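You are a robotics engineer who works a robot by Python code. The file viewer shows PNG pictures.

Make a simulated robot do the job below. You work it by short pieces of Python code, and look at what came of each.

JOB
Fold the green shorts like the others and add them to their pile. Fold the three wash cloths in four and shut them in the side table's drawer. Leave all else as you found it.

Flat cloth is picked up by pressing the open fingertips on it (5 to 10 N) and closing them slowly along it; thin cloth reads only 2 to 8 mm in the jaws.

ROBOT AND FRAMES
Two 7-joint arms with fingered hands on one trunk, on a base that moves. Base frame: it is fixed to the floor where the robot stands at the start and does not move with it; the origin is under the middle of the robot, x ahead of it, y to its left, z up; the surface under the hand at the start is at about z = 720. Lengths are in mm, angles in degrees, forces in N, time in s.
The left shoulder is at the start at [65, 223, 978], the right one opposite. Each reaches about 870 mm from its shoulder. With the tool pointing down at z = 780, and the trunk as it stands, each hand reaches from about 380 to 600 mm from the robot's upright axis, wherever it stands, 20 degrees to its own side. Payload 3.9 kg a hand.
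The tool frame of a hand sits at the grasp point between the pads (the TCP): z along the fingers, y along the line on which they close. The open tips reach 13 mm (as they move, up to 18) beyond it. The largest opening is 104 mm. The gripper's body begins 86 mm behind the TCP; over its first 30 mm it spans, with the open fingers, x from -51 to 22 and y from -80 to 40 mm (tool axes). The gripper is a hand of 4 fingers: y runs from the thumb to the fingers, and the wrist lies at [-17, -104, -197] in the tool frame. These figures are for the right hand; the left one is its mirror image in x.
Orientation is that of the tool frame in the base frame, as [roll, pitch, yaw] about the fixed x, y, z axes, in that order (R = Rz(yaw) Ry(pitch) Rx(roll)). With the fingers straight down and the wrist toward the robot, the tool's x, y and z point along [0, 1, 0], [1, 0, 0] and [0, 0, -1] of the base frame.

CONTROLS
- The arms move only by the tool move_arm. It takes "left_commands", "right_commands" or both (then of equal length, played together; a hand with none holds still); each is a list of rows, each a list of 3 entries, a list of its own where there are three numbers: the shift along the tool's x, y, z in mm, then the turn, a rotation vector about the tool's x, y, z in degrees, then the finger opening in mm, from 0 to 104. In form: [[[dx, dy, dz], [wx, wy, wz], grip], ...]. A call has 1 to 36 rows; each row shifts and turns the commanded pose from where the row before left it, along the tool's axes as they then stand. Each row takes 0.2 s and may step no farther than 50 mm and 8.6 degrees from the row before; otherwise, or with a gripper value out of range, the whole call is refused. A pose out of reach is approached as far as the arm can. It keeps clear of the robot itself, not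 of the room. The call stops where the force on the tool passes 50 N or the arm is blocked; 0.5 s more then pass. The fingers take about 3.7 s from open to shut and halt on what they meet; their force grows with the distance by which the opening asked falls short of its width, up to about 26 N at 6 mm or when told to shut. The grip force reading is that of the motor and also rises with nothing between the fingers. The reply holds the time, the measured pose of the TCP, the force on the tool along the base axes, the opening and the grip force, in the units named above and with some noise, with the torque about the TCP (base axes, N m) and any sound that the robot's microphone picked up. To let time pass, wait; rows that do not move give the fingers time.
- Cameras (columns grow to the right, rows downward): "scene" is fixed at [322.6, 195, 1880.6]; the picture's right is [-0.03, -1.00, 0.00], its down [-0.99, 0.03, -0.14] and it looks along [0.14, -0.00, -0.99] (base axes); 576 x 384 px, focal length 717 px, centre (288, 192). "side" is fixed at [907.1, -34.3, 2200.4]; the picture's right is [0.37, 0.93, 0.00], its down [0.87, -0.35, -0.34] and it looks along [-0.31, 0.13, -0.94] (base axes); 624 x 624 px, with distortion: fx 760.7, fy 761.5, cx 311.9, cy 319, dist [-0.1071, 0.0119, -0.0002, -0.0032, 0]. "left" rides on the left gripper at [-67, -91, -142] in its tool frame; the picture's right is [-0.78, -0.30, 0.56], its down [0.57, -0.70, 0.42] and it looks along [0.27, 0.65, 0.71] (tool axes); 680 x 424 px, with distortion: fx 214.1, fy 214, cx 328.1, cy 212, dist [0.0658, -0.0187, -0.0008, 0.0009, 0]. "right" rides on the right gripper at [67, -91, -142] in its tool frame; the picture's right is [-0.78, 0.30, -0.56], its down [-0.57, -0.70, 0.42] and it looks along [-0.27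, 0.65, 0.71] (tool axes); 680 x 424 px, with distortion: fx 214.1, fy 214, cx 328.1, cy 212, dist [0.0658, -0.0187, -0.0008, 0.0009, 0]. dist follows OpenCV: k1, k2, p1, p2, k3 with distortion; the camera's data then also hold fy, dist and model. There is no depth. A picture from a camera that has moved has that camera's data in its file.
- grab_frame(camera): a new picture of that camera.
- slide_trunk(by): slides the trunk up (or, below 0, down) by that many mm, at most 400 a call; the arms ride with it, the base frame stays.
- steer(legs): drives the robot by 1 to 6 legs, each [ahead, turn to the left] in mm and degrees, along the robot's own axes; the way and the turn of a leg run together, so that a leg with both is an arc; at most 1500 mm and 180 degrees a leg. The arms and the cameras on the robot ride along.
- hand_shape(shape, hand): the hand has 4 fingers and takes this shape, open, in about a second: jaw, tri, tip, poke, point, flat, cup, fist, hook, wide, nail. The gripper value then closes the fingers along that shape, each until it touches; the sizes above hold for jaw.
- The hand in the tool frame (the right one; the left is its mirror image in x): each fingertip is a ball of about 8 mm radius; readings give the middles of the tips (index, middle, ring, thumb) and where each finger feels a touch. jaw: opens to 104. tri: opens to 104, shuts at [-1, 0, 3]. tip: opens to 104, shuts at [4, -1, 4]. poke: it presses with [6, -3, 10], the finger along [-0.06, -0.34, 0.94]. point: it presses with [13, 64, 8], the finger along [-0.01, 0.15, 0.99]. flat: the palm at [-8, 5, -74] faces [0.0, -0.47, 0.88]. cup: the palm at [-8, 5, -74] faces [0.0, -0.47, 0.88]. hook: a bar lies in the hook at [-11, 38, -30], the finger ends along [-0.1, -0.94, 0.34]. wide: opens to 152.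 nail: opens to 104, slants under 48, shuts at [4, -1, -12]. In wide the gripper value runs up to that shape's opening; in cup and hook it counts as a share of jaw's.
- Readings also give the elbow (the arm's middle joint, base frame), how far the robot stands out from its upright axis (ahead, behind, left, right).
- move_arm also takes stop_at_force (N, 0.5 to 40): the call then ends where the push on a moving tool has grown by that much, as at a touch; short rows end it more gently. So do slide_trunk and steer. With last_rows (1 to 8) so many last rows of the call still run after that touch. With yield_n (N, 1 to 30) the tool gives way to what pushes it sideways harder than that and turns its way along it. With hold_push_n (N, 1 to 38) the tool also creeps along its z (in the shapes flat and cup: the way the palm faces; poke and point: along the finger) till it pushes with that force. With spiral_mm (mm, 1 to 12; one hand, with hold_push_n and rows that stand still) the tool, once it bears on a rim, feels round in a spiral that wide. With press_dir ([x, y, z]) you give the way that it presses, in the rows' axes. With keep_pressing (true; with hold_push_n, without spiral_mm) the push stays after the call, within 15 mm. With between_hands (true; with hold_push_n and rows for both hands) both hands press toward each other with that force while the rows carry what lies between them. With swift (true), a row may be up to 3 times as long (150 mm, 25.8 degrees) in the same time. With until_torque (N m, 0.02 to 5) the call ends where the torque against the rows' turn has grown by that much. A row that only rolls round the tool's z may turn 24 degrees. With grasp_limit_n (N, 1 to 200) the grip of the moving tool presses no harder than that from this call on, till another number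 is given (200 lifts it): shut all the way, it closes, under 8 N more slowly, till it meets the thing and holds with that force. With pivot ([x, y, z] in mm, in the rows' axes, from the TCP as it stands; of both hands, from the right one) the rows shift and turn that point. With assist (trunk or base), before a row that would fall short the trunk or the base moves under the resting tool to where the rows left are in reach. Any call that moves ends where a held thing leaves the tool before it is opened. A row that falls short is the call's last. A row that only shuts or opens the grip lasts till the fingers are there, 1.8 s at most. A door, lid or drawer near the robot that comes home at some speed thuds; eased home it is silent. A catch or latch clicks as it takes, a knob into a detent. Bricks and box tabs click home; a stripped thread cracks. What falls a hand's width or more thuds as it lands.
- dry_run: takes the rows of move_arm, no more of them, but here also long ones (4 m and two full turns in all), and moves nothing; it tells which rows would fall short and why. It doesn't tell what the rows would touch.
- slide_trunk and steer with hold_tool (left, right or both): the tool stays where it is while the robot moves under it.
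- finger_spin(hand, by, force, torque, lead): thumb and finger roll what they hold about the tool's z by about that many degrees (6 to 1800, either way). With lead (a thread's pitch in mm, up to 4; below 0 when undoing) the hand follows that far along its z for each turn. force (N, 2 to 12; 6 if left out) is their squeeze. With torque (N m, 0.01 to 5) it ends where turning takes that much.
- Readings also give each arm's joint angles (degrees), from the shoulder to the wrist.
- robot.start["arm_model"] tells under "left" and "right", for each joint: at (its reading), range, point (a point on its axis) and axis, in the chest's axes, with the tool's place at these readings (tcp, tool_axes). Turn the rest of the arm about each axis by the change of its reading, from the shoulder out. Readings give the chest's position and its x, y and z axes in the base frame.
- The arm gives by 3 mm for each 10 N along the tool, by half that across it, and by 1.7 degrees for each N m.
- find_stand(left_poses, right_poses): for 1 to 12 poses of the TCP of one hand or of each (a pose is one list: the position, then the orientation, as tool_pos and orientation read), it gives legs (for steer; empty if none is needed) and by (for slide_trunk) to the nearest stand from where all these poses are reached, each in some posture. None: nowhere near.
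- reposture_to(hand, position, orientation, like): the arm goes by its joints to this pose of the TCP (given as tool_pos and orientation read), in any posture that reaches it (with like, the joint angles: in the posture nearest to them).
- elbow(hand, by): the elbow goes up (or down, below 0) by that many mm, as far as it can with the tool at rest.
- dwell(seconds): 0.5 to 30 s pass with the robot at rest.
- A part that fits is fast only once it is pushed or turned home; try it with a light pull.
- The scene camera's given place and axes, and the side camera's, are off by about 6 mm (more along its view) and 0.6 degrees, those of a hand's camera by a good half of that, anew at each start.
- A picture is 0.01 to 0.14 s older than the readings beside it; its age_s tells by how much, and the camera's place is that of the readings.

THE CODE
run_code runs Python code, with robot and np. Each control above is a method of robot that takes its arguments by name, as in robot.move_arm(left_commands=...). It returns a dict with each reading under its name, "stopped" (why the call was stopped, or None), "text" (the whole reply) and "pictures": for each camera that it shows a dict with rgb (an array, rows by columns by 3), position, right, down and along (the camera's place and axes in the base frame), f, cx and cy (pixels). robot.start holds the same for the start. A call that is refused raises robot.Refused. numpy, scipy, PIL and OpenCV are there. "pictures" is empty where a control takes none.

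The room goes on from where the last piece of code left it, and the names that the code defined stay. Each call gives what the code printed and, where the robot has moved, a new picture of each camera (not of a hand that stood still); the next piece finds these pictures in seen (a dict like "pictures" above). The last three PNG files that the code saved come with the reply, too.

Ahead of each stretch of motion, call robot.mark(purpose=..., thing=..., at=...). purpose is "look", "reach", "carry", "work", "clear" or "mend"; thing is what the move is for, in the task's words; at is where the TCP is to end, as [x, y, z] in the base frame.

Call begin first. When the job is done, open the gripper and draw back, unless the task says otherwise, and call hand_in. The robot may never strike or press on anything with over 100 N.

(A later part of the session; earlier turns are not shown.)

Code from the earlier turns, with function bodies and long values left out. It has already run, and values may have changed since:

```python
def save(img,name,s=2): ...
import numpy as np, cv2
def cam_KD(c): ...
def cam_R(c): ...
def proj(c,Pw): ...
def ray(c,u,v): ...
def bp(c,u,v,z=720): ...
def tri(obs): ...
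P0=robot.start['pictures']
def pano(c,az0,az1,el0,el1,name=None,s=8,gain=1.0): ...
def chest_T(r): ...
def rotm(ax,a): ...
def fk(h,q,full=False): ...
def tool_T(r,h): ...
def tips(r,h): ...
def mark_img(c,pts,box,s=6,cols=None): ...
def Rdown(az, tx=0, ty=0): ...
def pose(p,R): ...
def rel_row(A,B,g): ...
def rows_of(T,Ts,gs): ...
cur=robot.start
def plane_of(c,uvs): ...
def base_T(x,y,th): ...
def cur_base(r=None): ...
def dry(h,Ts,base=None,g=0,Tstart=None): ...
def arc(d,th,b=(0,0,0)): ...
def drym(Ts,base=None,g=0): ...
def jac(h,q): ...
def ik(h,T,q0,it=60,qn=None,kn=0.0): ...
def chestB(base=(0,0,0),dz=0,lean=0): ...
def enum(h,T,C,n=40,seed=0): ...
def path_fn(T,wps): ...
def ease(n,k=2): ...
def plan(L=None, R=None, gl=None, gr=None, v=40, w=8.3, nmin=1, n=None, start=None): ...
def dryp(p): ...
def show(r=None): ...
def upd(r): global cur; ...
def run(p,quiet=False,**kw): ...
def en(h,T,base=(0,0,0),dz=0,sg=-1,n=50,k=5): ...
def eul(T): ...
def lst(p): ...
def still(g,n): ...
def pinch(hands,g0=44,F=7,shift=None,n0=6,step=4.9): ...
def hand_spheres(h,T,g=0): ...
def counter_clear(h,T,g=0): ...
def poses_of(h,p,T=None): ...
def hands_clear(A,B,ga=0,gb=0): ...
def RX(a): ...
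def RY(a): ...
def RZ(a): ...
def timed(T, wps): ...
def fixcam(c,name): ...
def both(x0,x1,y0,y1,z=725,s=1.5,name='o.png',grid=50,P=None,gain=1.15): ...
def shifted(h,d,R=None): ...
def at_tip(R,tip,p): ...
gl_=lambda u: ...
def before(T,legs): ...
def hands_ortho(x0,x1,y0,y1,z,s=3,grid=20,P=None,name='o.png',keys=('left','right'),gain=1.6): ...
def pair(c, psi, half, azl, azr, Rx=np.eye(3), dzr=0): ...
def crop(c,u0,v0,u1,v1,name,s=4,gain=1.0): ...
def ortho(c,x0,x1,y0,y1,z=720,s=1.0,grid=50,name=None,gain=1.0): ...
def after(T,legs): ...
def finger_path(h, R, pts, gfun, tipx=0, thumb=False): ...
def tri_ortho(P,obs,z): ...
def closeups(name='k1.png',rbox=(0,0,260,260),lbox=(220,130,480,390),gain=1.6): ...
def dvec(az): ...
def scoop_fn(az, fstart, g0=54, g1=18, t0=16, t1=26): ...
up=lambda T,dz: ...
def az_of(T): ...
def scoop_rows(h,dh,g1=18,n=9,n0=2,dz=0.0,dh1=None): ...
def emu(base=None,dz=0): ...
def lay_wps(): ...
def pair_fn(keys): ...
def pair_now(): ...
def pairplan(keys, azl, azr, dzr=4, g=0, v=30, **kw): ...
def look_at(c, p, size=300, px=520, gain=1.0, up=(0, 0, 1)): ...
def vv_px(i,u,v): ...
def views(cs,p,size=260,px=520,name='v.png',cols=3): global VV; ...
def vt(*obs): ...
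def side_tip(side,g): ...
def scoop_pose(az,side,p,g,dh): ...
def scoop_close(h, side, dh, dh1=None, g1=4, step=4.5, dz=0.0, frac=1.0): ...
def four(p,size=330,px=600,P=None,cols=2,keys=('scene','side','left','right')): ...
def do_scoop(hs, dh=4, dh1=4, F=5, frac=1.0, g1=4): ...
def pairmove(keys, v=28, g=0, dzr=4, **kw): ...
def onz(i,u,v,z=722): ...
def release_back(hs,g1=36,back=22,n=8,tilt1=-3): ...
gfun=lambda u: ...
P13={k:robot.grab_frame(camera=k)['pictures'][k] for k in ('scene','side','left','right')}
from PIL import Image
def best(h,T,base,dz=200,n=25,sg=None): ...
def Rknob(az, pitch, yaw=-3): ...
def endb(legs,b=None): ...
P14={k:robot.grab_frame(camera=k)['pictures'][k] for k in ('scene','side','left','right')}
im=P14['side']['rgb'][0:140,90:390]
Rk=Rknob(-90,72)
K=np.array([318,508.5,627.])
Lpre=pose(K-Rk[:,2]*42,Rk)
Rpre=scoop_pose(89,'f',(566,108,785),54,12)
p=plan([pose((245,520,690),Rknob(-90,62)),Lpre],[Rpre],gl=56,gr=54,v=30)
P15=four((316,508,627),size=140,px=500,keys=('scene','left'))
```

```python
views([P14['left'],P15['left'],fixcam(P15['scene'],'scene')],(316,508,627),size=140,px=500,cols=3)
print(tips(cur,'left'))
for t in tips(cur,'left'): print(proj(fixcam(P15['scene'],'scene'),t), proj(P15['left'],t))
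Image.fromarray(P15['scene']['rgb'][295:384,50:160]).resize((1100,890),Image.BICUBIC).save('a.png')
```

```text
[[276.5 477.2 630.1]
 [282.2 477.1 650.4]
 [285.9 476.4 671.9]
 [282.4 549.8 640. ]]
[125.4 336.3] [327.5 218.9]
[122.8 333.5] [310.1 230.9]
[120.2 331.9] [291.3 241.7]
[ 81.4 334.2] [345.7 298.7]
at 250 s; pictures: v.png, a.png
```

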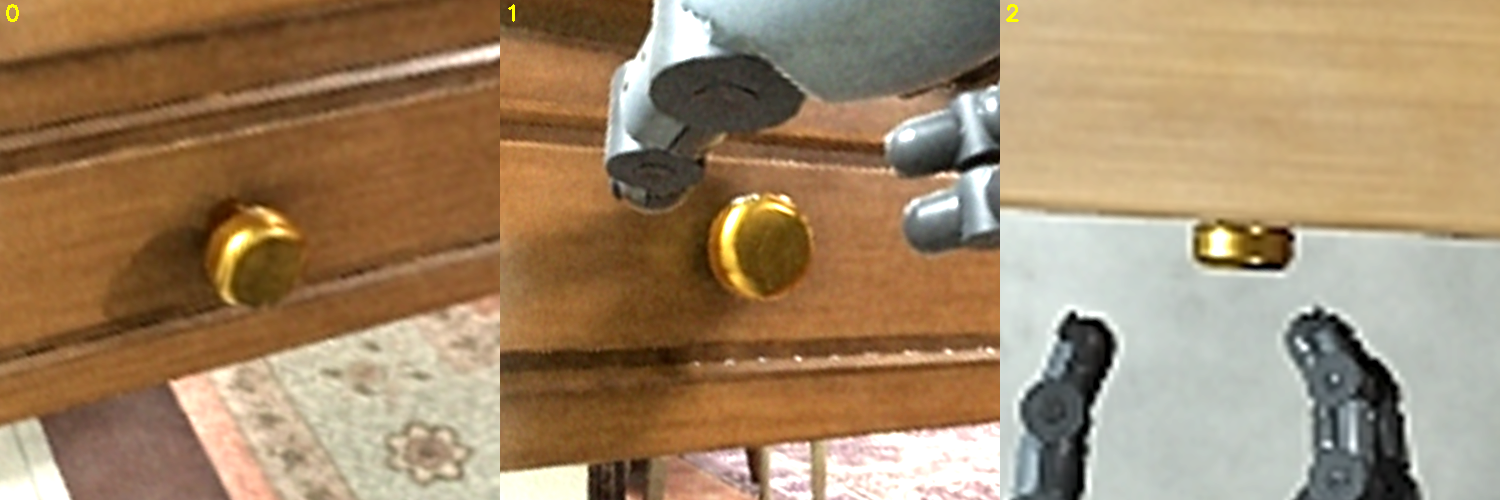

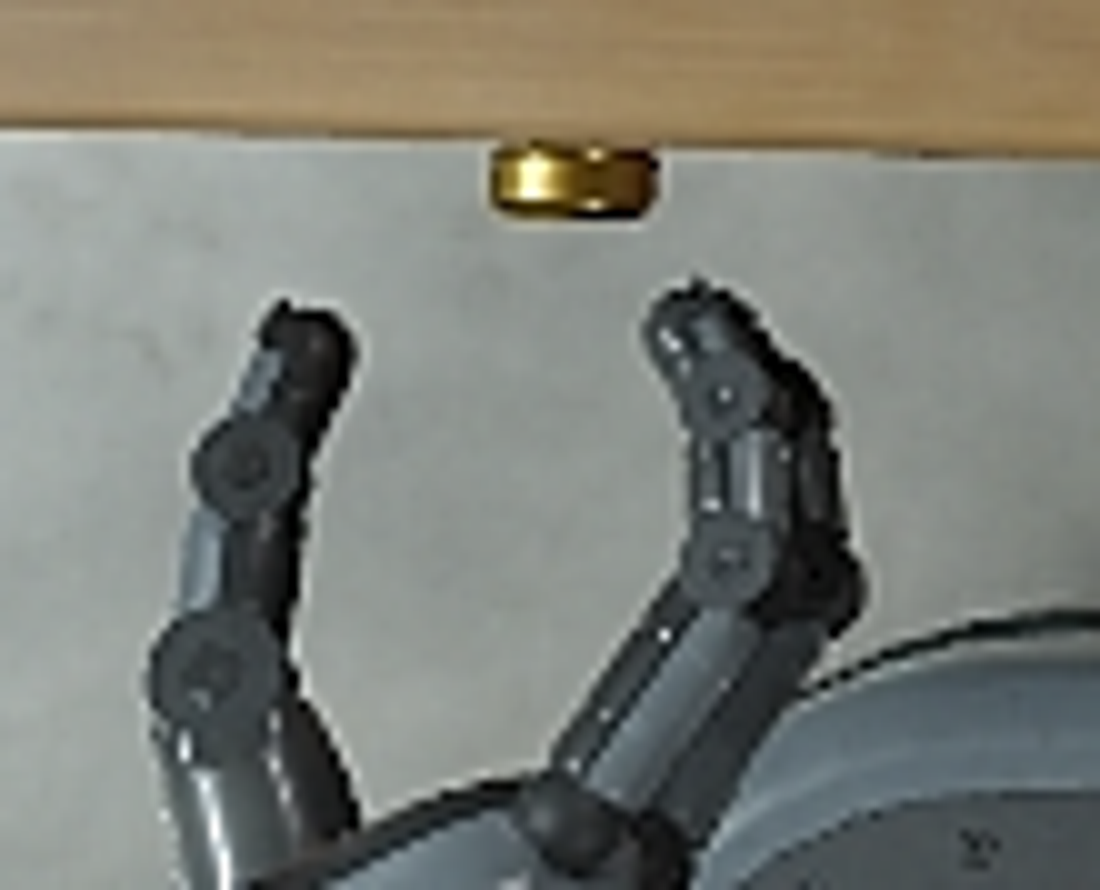

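```python
print(vt((0,256,254),(1,761,246)), vt((0,266,272),(1,774,247)))
print(vt((1,761,246),(2,1243,247)),vt((0,256,254),(2,1243,247)))
c=P15['left']
# knob ray from the left camera, cut with x=308..316
a,u,v=vv_px(1,261,246)
print(u,v)
o=np.array(c['position']);q=np.array(bp(c,u,v,630));d=(q-o)/np.linalg.norm(q-o)
for x in(304,308,312,316): print(o+d*(x-o[0])/d[0])
```

```text
(array([311.9, 507.5, 628.1]), array([0.6, 0.6])) (array([303.6, 508.4, 627.6]), array([0.8, 0.8]))
(array([315.7, 507.4, 628.6]), array([2.5, 2.5])) (array([315.7, 508.5, 626.6]), array([2., 2.]))
349.34664240647953 261.0702136665712
[304.  511.3 627.7]
[308.  509.  627.9]
[312.  506.7 628. ]
[316.  504.5 628.2]
at 250 s; pictures: none, as the robot has not moved
```

```python
K=np.array([312.5,506.5,627.5])
p=plan([pose(K,Rk)],None,gl=lambda u:56-12*u,n=4)
robot.mark(purpose='reach',thing="the side table's drawer",at=lst(K))
r=run(p,quiet=True)
r=run({'left_commands':still(0,1)},quiet=True)
r=run({'left_commands':still(0,1)})
print(r.get('left_touch'),tips(cur,'left'))
if 18<cur['left_opening']<34 and abs(cur['left_wrist_force'][0])<15:
    robot.mark(purpose='work',thing="the side table's drawer",at=lst(K+dvec(177)*200))
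    p=plan([shifted('left',dvec(177)*15)],None,gl=0,n=3)
    r=run(p,stop_at_force=20)
    print(r['text'][:300])
```

```text
t 253.8 stopped None base [-26.8, 411.3, -0.2] chest z 1182.5
l [314.0, 506.9, 627.7] az -93 z [0.95, -0.05, -0.31] F [4.5, 1.6, -0.3] open 10.9 gf 26.2 q [-34, 16, -31, 84, -30, 31, -58] el [-108, 690, 936]
r [564.5, 75.1, 796.0] az 89 z [-0.0, -0.15, -0.99] F [0.1, -0.2, -1.3] open 51.4 gf 0.2 q [55, 62, -65, 70, 113, -67, -80] el [250, -20, 1129]
   left_mean force : [4.68, 1.64, -0.62]
   left_touch : [[-6.7, 12.9, 1.7], [7.2, 4.5, 6.2], None, [-1.4, -13.5, 0.0]]
   right_mean force : [0.23, -0.32, -1.16]
   left joints allow a turn about the tool's z of : [240.0, -100.0]
[[-6.7, 12.9, 1.7], [7.2, 4.5, 6.2], None, [-1.4, -13.5, 0.0]] [[315.1 491.2 618.6]
 [321.4 498.9 636.3]
 [323.3 500.4 656.4]
 [316.8 525.6 627.1]]
at 254 s; pictures: scene, left, side
```

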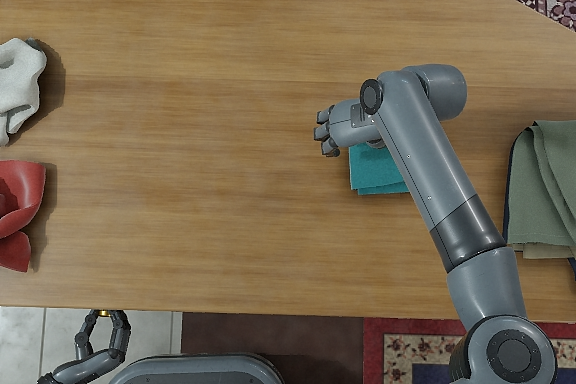

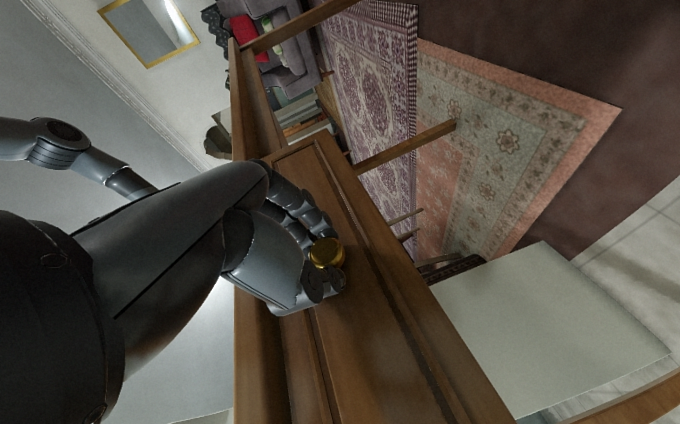

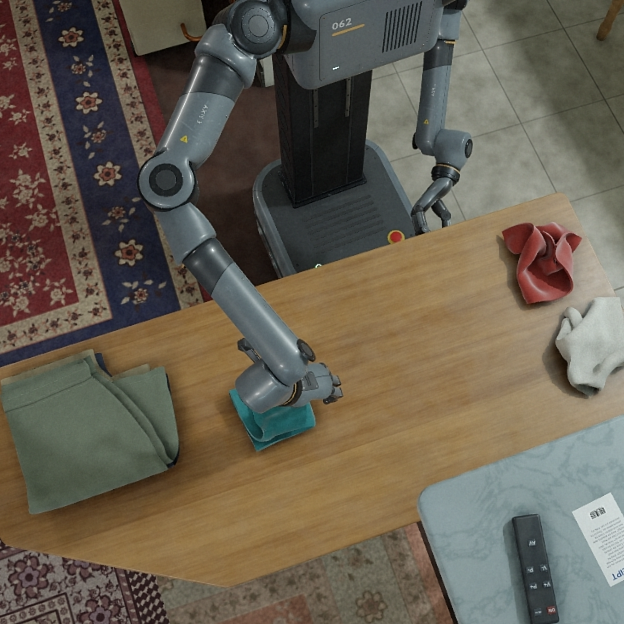

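```python
robot.mark(purpose='work',thing="the side table's drawer",at=lst(K+dvec(177)*190))
p=plan([shifted('left',dvec(177)*14)],None,gl=0,n=2)
r=run(p,stop_at_force=18)
if not r['stopped'] and abs(cur['left_wrist_force'][0])<18 and cur['left_opening']>6:
    p=plan([shifted('left',dvec(177)*150)],None,gl=0,v=20)
    r=run(p,yield_n=6)
print(r['text'][:400])
```

```text
t 255.0 stopped None base [-26.8, 411.3, -0.3] chest z 1181.6
l [300.5, 507.6, 627.7] az -93 z [0.95, -0.05, -0.31] F [5.0, 1.1, 1.0] open 10.6 gf 25.7 q [-36, 17, -31, 85, -30, 32, -59] el [-117, 689, 941]
r [565.3, 75.3, 795.3] az 89 z [-0.0, -0.15, -0.99] F [0.6, -0.6, -1.0] open 51.4 gf 0.0 q [56, 62, -67, 70, 114, -66, -80] el [252, -19, 1133]
   left_touch : [[-7.4, 13.0, 2.8], [6.8, 5.3, 6.5], None, [-1.0, -14.3, -0.1]]
   left joints allow a turn about the tool's z of : [240.0, -100.0]
t 257.4 stopped None base [-26.8, 411.3, -0.3] chest z 1181.6
l [151.1, 515.9, 628.6] az -93 z [0.95, -0.05, -0.3] F [5.1, 3.3, 0.9] open 10.2 gf 25.7 q [-54, 17, -30, 86, -30, 46, -71] el [-194, 671, 1002]
r [564.8, 75.8, 795.3] az 89 z [-0.0, -0.15, -0.99] F [0.3, -0.1, -1.3] open 51.4 gf 0.1 q [56, 62, -67, 70, 114, -66, -80] el [252, -19, 1133]
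   left_touch : [[-7.0, 11.7, 2.7], [6.0, 5.0, 5.9], None, [-1.1, -14.2, 0.3]]
   left joints allow a turn about the tool's z of : [50.0, -40.0]
time_s: 257.4
left_tool_pos: [151.1, 515.9, 628.6]
left_orientation: [-179.7, -72.3, -3.1]
left_wrist_force: [5.1, 3.3, 0.9]
left_torque: [-0.1, -0.08, -0.2]
left_opening: 10.2
left_grip_force: 25.7
left_shape: jaw
left_fingertips: [[-8.0, 16.4, 3.4], [10.6, 7.6, 4.8], [30.3, 5.9, 0.3], [0.0, -18.8, 1.9]]
left_touch: [[-7.0, 11.7, 2.7], [6.0, 5.0, 5.9], -, [-1.1, -14.2, 0.3]]
left_joint angles: [-
at 257 s; pictures: scene, left, side
```

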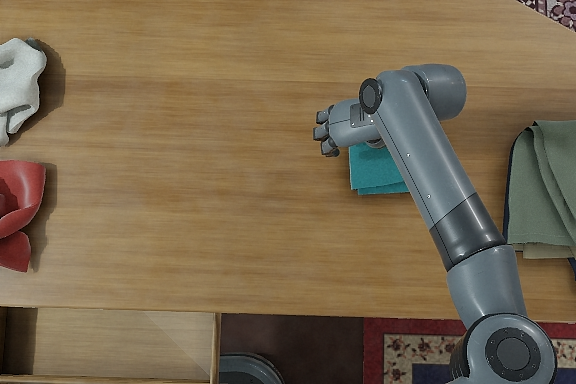

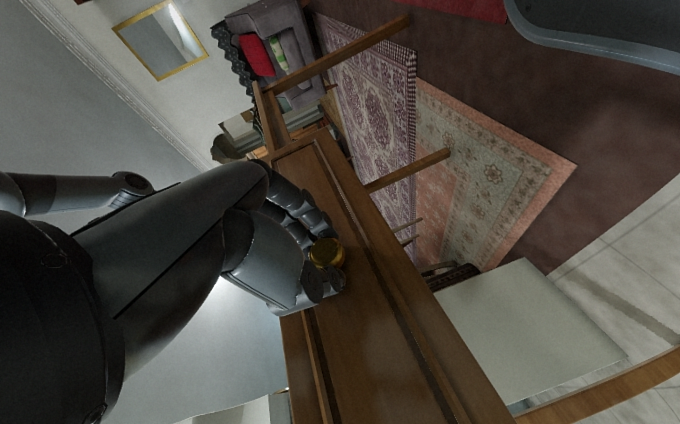

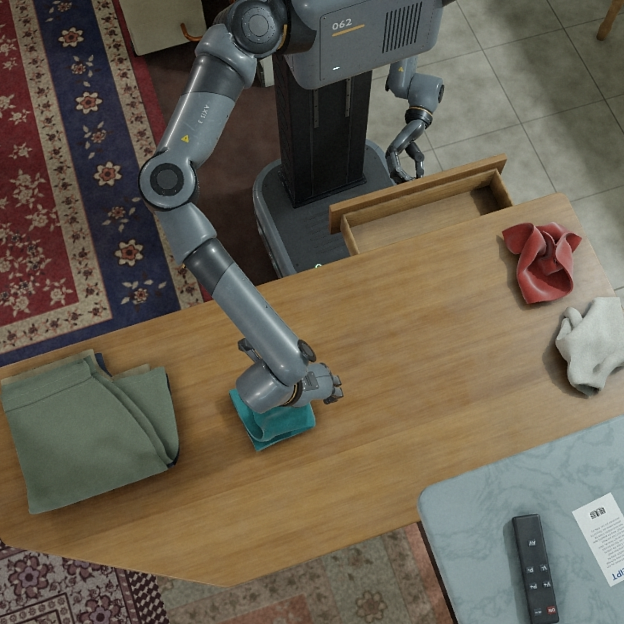

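```python
P16={k:robot.grab_frame(camera=k)['pictures'][k] for k in ('scene','side','left','right')}
Image.fromarray(P16['scene']['rgb'][290:384,0:240]).resize((1440,564),Image.BICUBIC).save('a.png')
Image.fromarray(P16['side']['rgb'][140:270,315:535]).resize((1320,780),Image.BICUBIC).save('b.png')
```

```text
at 257 s; pictures: a.png, b.png
```

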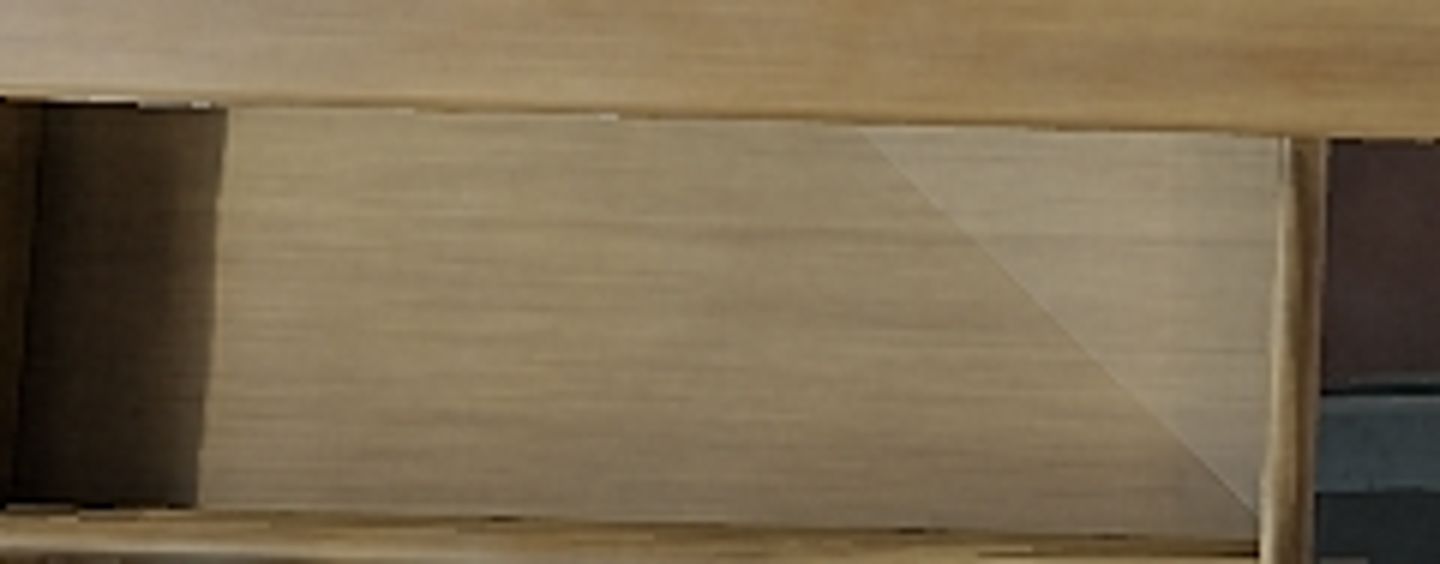

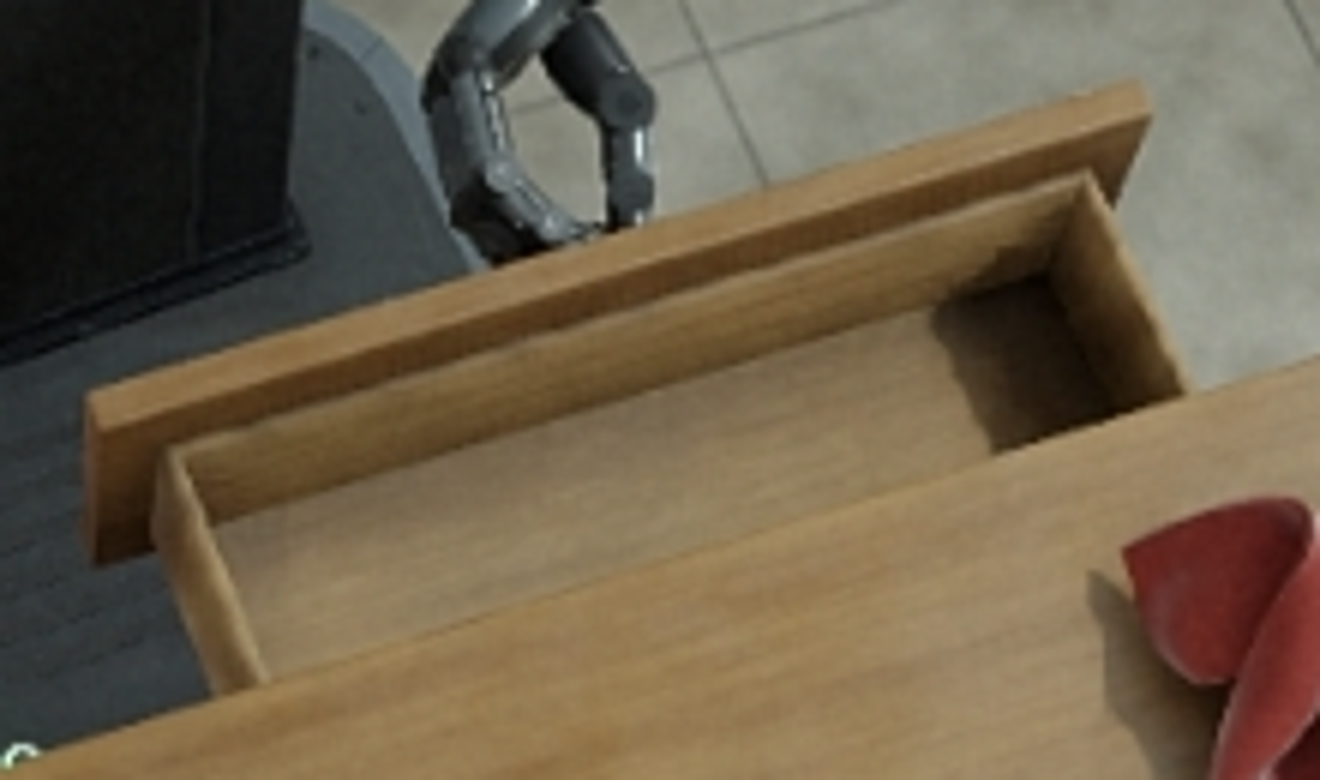

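```python
sc=fixcam(P16['scene'],'scene');sd=fixcam(P16['side'],'side')
A=lambda u,v:(sc,u/6-0.5,290+v/6-0.5)
B=lambda u,v:(sd,315+u/6-0.5,140+v/6-0.5)
print('rim front right inner',tri([A(1263,540),B(182,450)]))
print('floor front left',tri([A(12,515),B(1048,275)]))
for z in(570,580,590,600):
    print(z,'floor FL',bp(*B(1048,275),z),'left floor line scene',bp(*A(12,500),z),bp(*A(42,105),z),'floor front',bp(*B(215,525),z))
for z in(650,660,670,680):
    print(z,'rim FR',bp(*B(182,450),z),bp(*A(1263,540),z),'FL',bp(*B(1080,182),z))
for z in(680,690,700): print(z,'front top',bp(*B(98,428),z),bp(*B(88,398),z),bp(*B(1150,115),z),bp(*B(1135,82),z))
print('table edge',bp(*A(0,98),719),bp(*A(1440,138),719))
```

```text
rim front right inner (array([207.1, 323.4, 697.6]), [2.5448127904263402, 2.544812790426399])
floor front left (array([213. , 703.3, 590.1]), [0.21838718202444918, 0.2183871820241792])
570 floor FL [204.4 712.8 570. ] left floor line scene [215.4 711.1 570. ] [331.2 705.7 570. ] floor front [182.8 350.7 570. ]
580 floor FL [208.7 708.2 580. ] left floor line scene [216.4 707.2 580. ] [331.3 701.9 580. ] floor front [187.2 348.3 580. ]
590 floor FL [213.  703.6 590. ] left floor line scene [217.3 703.3 590. ] [331.3 698.  590. ] floor front [191.6 345.9 590. ]
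600 floor FL [217.3 699.  600. ] left floor line scene [218.2 699.4 600. ] [331.3 694.1 600. ] floor front [196.1 343.5 600. ]
650 rim FR [184.3 332.3 650. ] [202.8 331.  650. ] FL [206.1 706.9 650. ]
660 rim FR [188.9 329.9 660. ] [203.9 329.9 660. ] FL [210.6 702.  660. ]
670 rim FR [193.5 327.5 670. ] [205.  328.8 670. ] FL [215.1 697.2 670. ]
680 rim FR [198.2 325.2 680. ] [206.1 327.7 680. ] FL [219.6 692.4 680. ]
680 front top [178.  299.6 680. ] [165. 301. 680.] [202.9 731.9 680. ] [187.5 733.3 680. ]
690 front top [182.8 297.4 690. ] [169.8 298.7 690. ] [207.5 726.9 690. ] [192.2 728.2 690. ]
700 front top [187.5 295.2 700. ] [174.7 296.5 700. ] [212.  721.8 700. ] [196.9 723.2 700. ]
table edge [334.  659.2 719. ] [313.4 275.2 719. ]
at 257 s; pictures: none, as the robot has not moved
```

```python
p=plan([shifted('left',dvec(177.2)*62)],None,gl=0,n=6)
print(dryp(p))
r=run(p,stop_at_force=15)
P17={k:robot.grab_frame(camera=k)['pictures'][k] for k in ('scene','side','right')}
views([P14['right'],P17['right'],P13['right'],fixcam(P13['scene'],'scene')],(562,60,728),size=220,px=600,cols=2)
```

```text
(6, 'every row is in reach')
t 260.3 stopped None base [-26.8, 411.3, -0.3] chest z 1181.6
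l [89.7, 519.2, 629.1] az -93 z [0.95, -0.05, -0.3] F [5.6, 6.1, 5.1] open 9.9 gf 25.8 q [-59, 17, -30, 82, -29, 53, -77] el [-211, 665, 1024]
r [564.6, 76.0, 795.4] az 89 z [-0.0, -0.15, -0.99] F [0.4, 0.0, -1.3] open 51.4 gf 0.0 q [56, 62, -67, 70, 114, -66, -80] el [252, -19, 1133]
   left_touch : [[-6.6, 12.0, 1.4], [6.4, 5.3, 7.0], None, [0.5, -14.8, -0.3]]
   left joints allow a turn about the tool's z of : [30.0, -40.0]
at 260 s; pictures: scene, left, side, v.png
```

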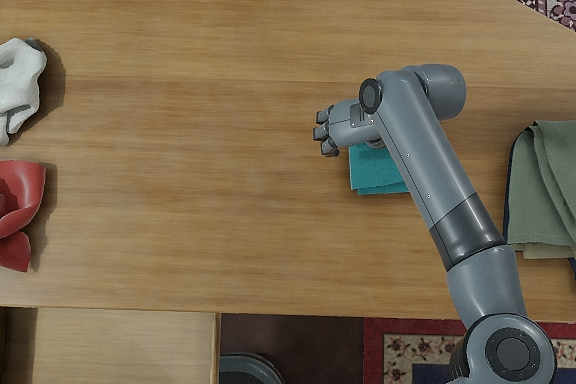

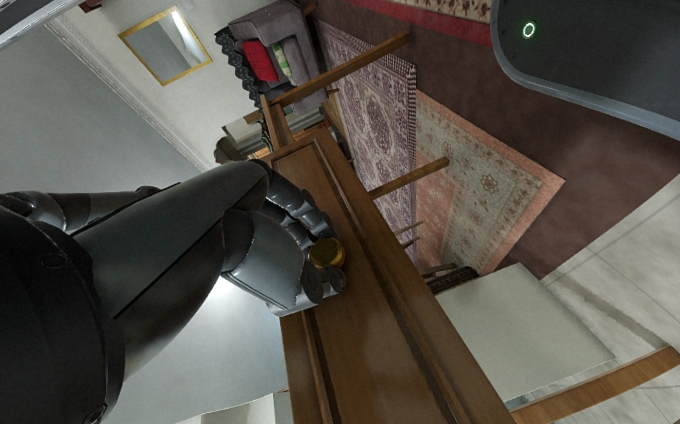

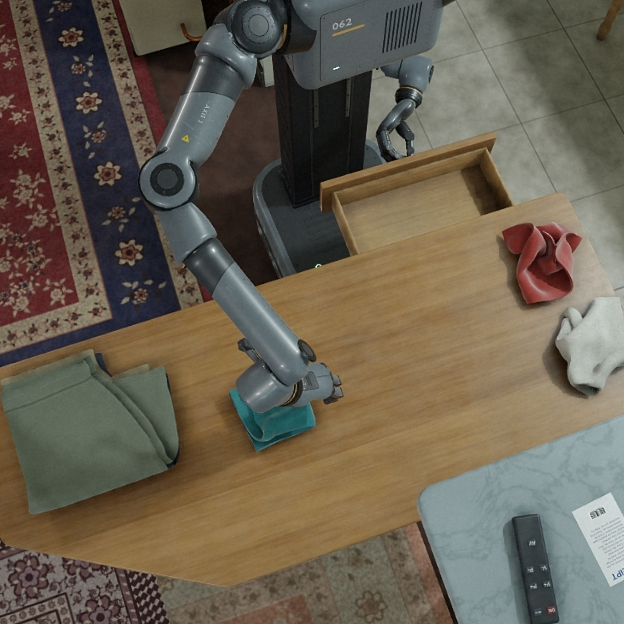

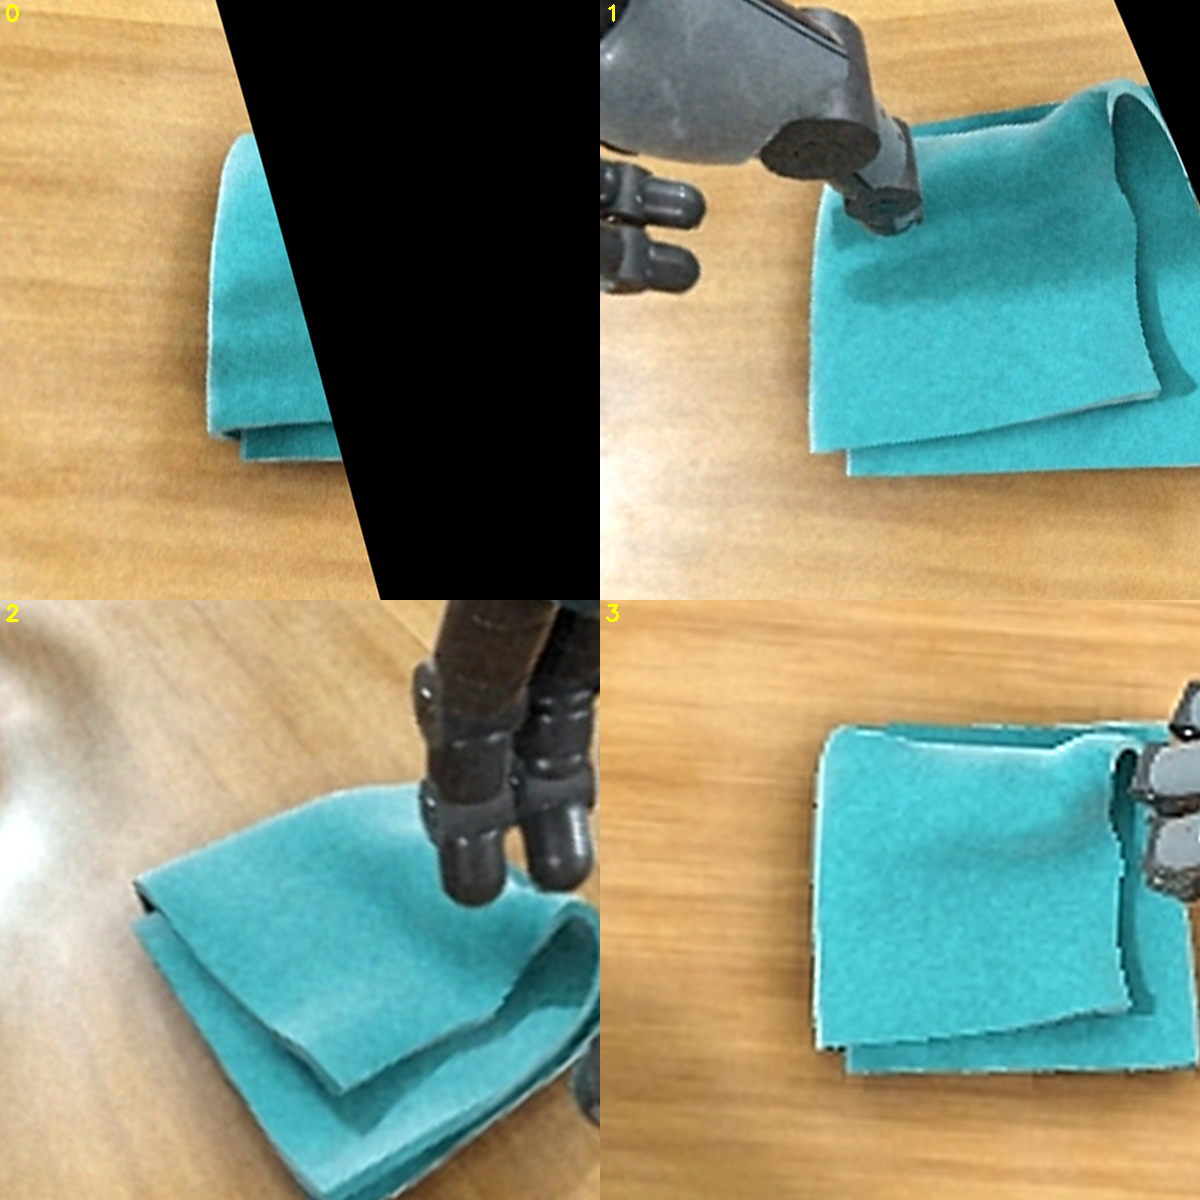

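```python
Tg=scoop_pose(90,'f',(563,106,736),42,12)
p=plan(None,[Tg],gr=lambda u:min(54,max(42,54-24*u)),v=20)
print(dryp(p))
robot.mark(purpose='reach',thing='teal wash cloth',at=lst(Tg[:3,3]))
r=run(p,quiet=True)
r=run({'right_commands':still(42,4)},hold_push_n=5,quiet=True)
k=0
while cur['right_wrist_force'][2]<2.0 and k<3:
    r=run({'right_commands':still(42,3)},hold_push_n=5,quiet=True);k+=1
show();print(tips(cur,'right'),r.get('right_touch'))
```

```text
(4, 'every row is in reach')
t 262.6 stopped None base [-26.8, 411.3, -0.3] chest z 1181.6
l [89.2, 519.2, 629.0] az -93 z [0.95, -0.05, -0.3] F [4.9, 5.8, 5.4] open 9.9 gf 25.4 q [-59, 17, -30, 82, -29, 53, -77] el [-211, 665, 1024]
r [562.9, 77.2, 740.9] az 90 z [-0.0, -0.18, -0.98] F [-0.6, 0.4, 4.0] open 41.9 gf 0.1 q [53, 55, -68, 62, 111, -64, -84] el [262, 1, 1103]
   left_mean force : [5.2, 5.79, 5.09]
   left_touch : [[-7.1, 12.6, 1.2], [7.1, 4.7, 6.9], None, [0.2, -14.7, 0.8]]
   right_mean force : [-0.03, 0.23, 1.74]
   right_touch : [[8.4, 30.3, 13.1], None, None, None]
   right joints allow a turn about the tool's z of : [40.0, -30.0]
[[553.8 103.3 731.9]
 [573.9 104.9 732. ]
 [594.4 105.3 735.4]
 [564.   46.5 743.4]] [[8.4, 30.3, 13.1], None, None, None]
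at 263 s; pictures: scene, right, side
```

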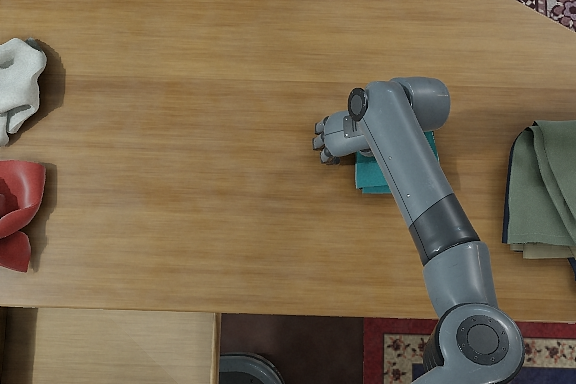

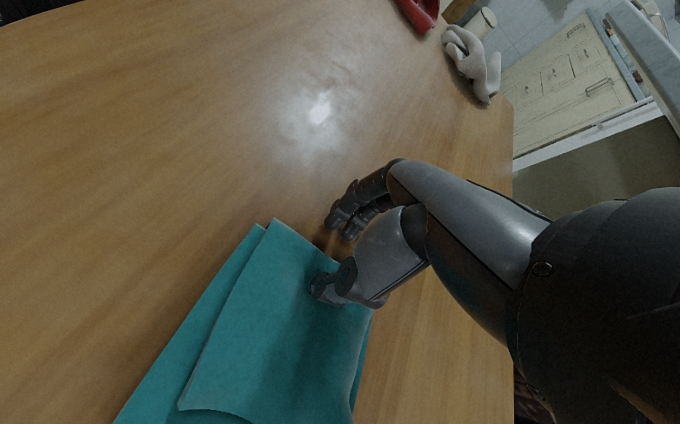

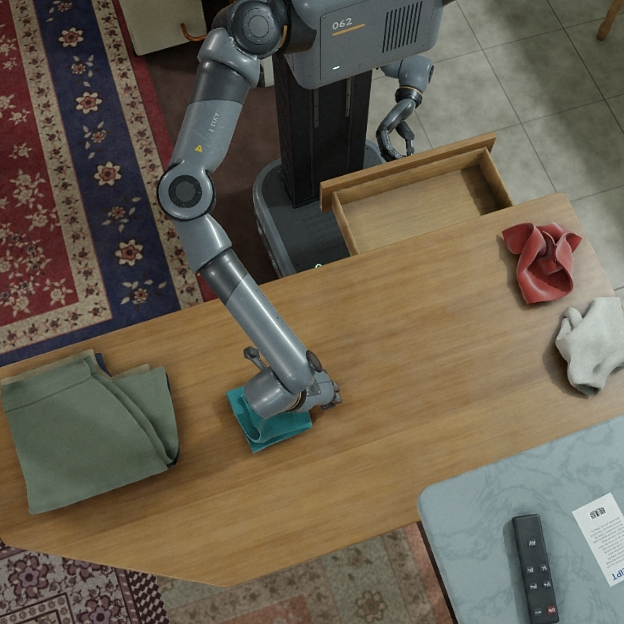

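```python
rows=scoop_rows('right',11,g1=13,n=7,n0=1)+still(0,3)
r=run({'right_commands':rows},hold_push_n=5)
print(tips(cur,'right'))
if cur['right_grip_force']>18:
    robot.mark(purpose='carry',thing='teal wash cloth',at=[230,470,610])
    T=tool_T(cur,'right')
    p=plan(None,[pose(T[:3,3]+[0,-4,45],Rdown(90,15))],gr=0,v=18)
    r=run(p)
P=four(cur['right_tool_pos'],size=260,px=500,keys=('side','right'))
```

```text
t 265.9 stopped None base [-26.8, 411.3, -0.3] chest z 1181.5
l [88.7, 519.1, 628.8] az -93 z [0.95, -0.05, -0.3] F [4.9, 5.7, 5.0] open 9.9 gf 25.6 q [-59, 17, -30, 82, -29, 53, -77] el [-211, 665, 1024]
r [563.4, 63.0, 739.5] az 90 z [0.0, -0.37, -0.93] F [-1.1, 1.3, 4.4] open 8.0 gf 25.3 q [56, 56, -74, 68, 100, -62, -73] el [264, 0, 1112]
   left_mean force : [4.98, 5.49, 4.95]
   left_touch : [[-6.8, 11.5, 0.7], [7.8, 4.6, 6.7], None, [0.7, -14.9, -0.6]]
   right_mean force : [-0.48, 1.87, 4.73]
   right joints allow a turn about the tool's z of : [220.0, -40.0]
[[555.5  71.6 731.1]
 [574.   73.8 731.1]
 [593.5  69.  736.1]
 [563.2  58.4 740.9]]
t 267.2 stopped None base [-26.8, 411.3, -0.3] chest z 1181.5
l [88.7, 519.0, 628.9] az -93 z [0.95, -0.05, -0.3] F [4.1, 6.3, 5.0] open 9.9 gf 25.8 q [-59, 17, -30, 82, -29, 53, -77] el [-211, 665, 1024]
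r [562.7, 57.0, 780.9] az 90 z [0.01, -0.26, -0.97] F [0.1, -0.6, -1.2] open 7.0 gf 25.8 q [55, 61, -68, 71, 107, -66, -78] el [251, -19, 1127]
   left_touch : [[-7.4, 11.4, 1.1], [6.8, 4.1, 7.0], None, [-0.3, -14.9, 0.9]]
   right joints allow a turn about the tool's z of : [250.0, -50.0]
at 267 s; pictures: scene, right, side, v.png
```

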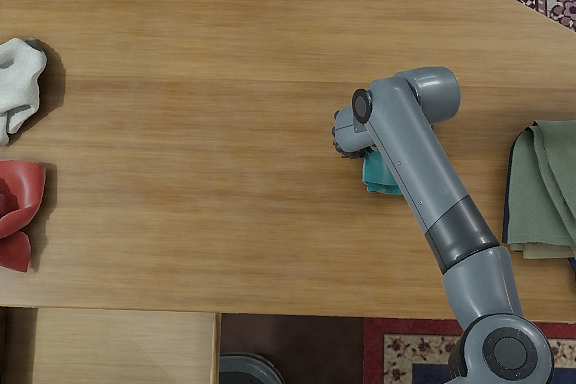

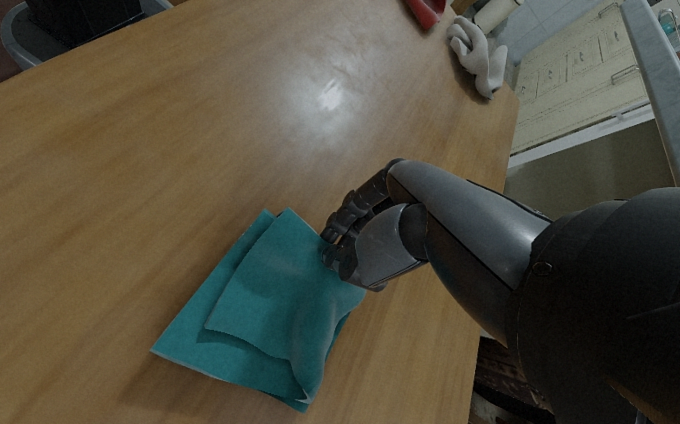

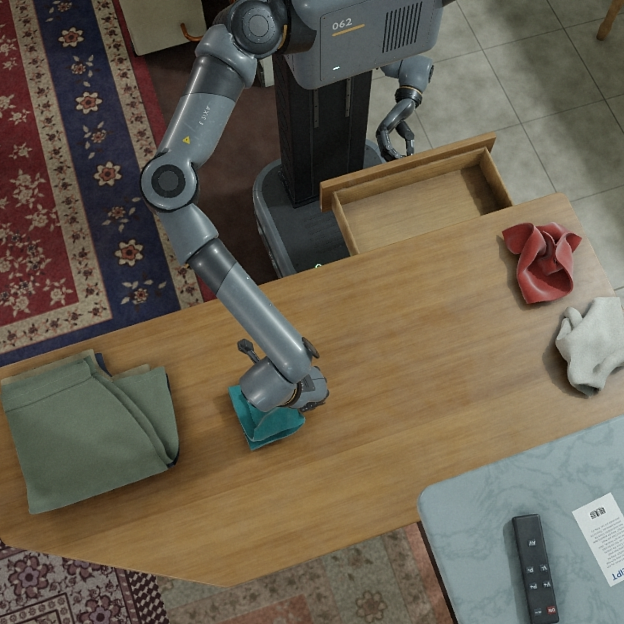

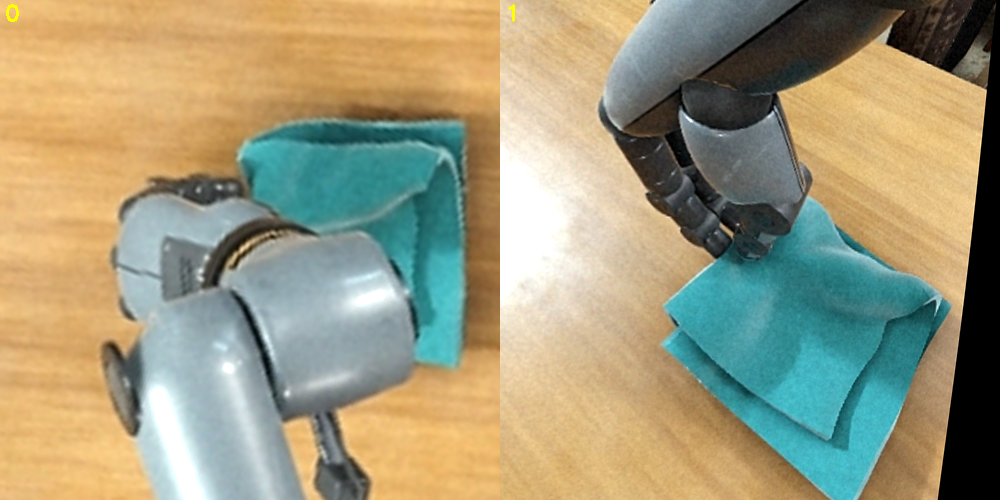

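```python
P18=P
im=P['right']['rgb'][170:424,130:410]
Image.fromarray(np.clip(im*1.7,0,255).astype(np.uint8)).resize((1120,1016),Image.BICUBIC).save('a.png')
Ps=robot.grab_frame(camera='scene')['pictures']['scene']
views([fixcam(Ps,'scene'),P['right'],fixcam(P['side'],'side')],(520,55,745),size=130,px=500,cols=3)
```

```text
at 267 s; pictures: a.png, v.png
```

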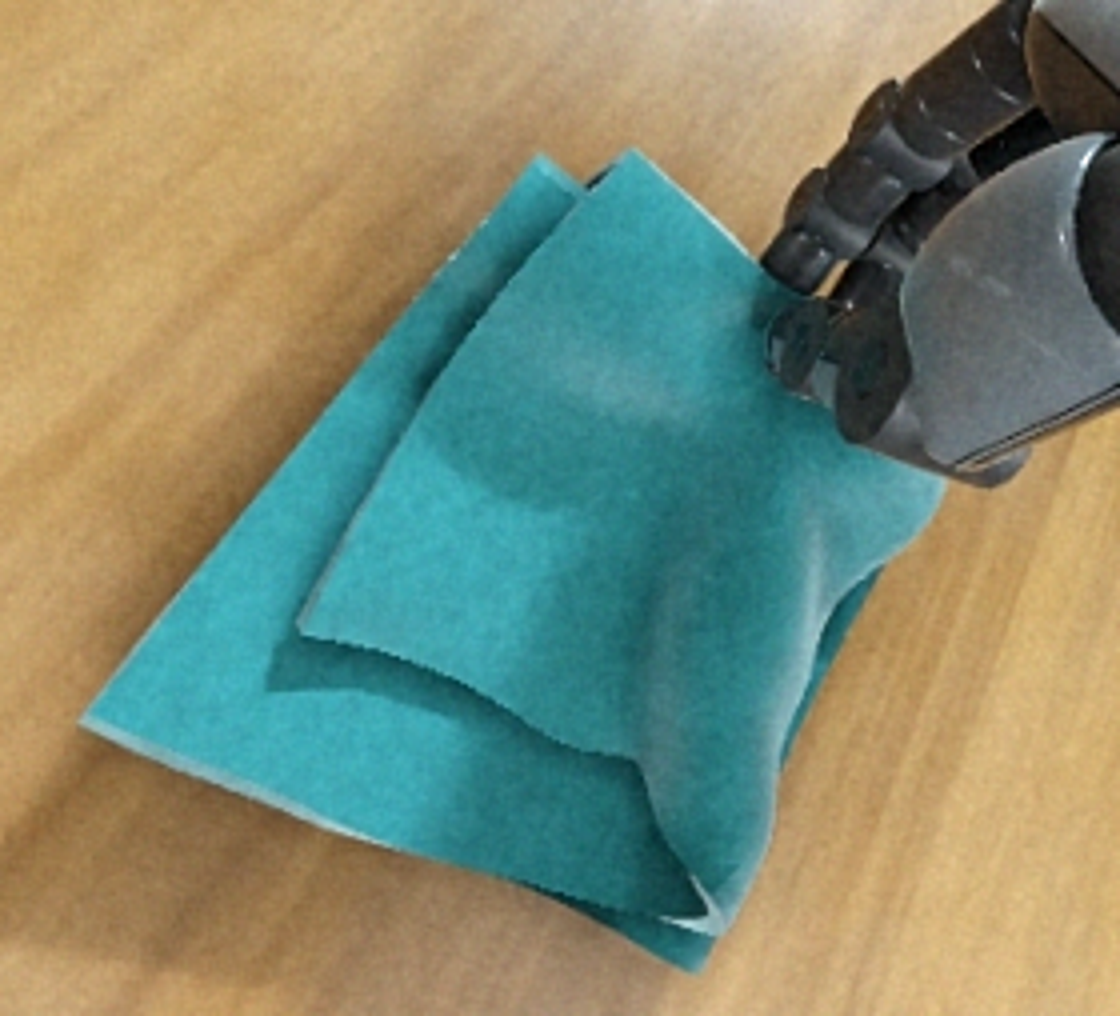

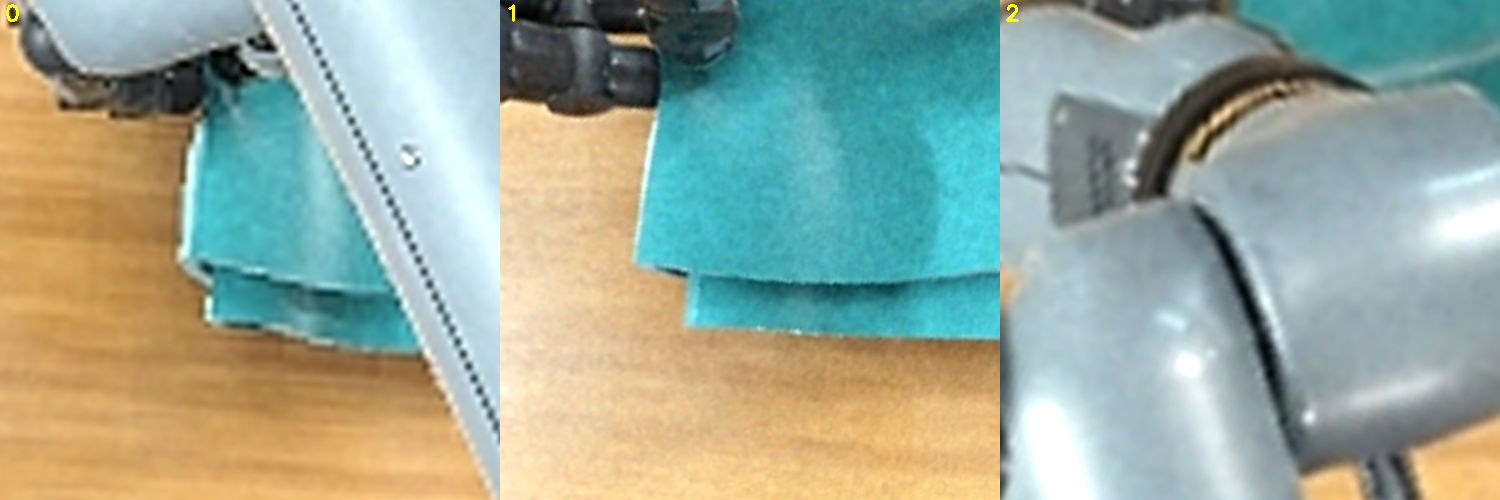

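```python
p=plan(None,[pose((556,70,850),Rdown(90,15)),pose((500,200,880),Rdown(89,15)),pose((420,340,880),Rdown(87,15))],gr=0,v=32)
print(dryp(p))
r=run(p)
P19=four(np.array(cur['right_tool_pos'])-[0,0,50],size=260,px=500,keys=('scene','side','right'),cols=3)
```

```text
(16, 'every row is in reach')
t 270.7 stopped None base [-26.8, 411.3, -0.3] chest z 1181.8
l [88.8, 519.1, 628.8] az -93 z [0.95, -0.05, -0.3] F [4.6, 5.9, 4.9] open 10.6 gf 26.4 q [-59, 17, -30, 82, -29, 53, -77] el [-211, 665, 1024]
r [420.7, 340.4, 880.6] az 87 z [-0.02, -0.26, -0.96] F [-0.2, -0.3, -1.9] open 7.0 gf 26.0 q [65, 62, -74, 124, 83, -60, -12] el [268, -10, 1161]
   left_touch : [[-6.8, 11.2, 1.8], [6.8, 5.5, 7.3], None, [-1.5, -14.0, 0.6]]
   right joints allow a turn about the tool's z of : [150.0, -180.0]
at 271 s; pictures: scene, right, side, v.png
```

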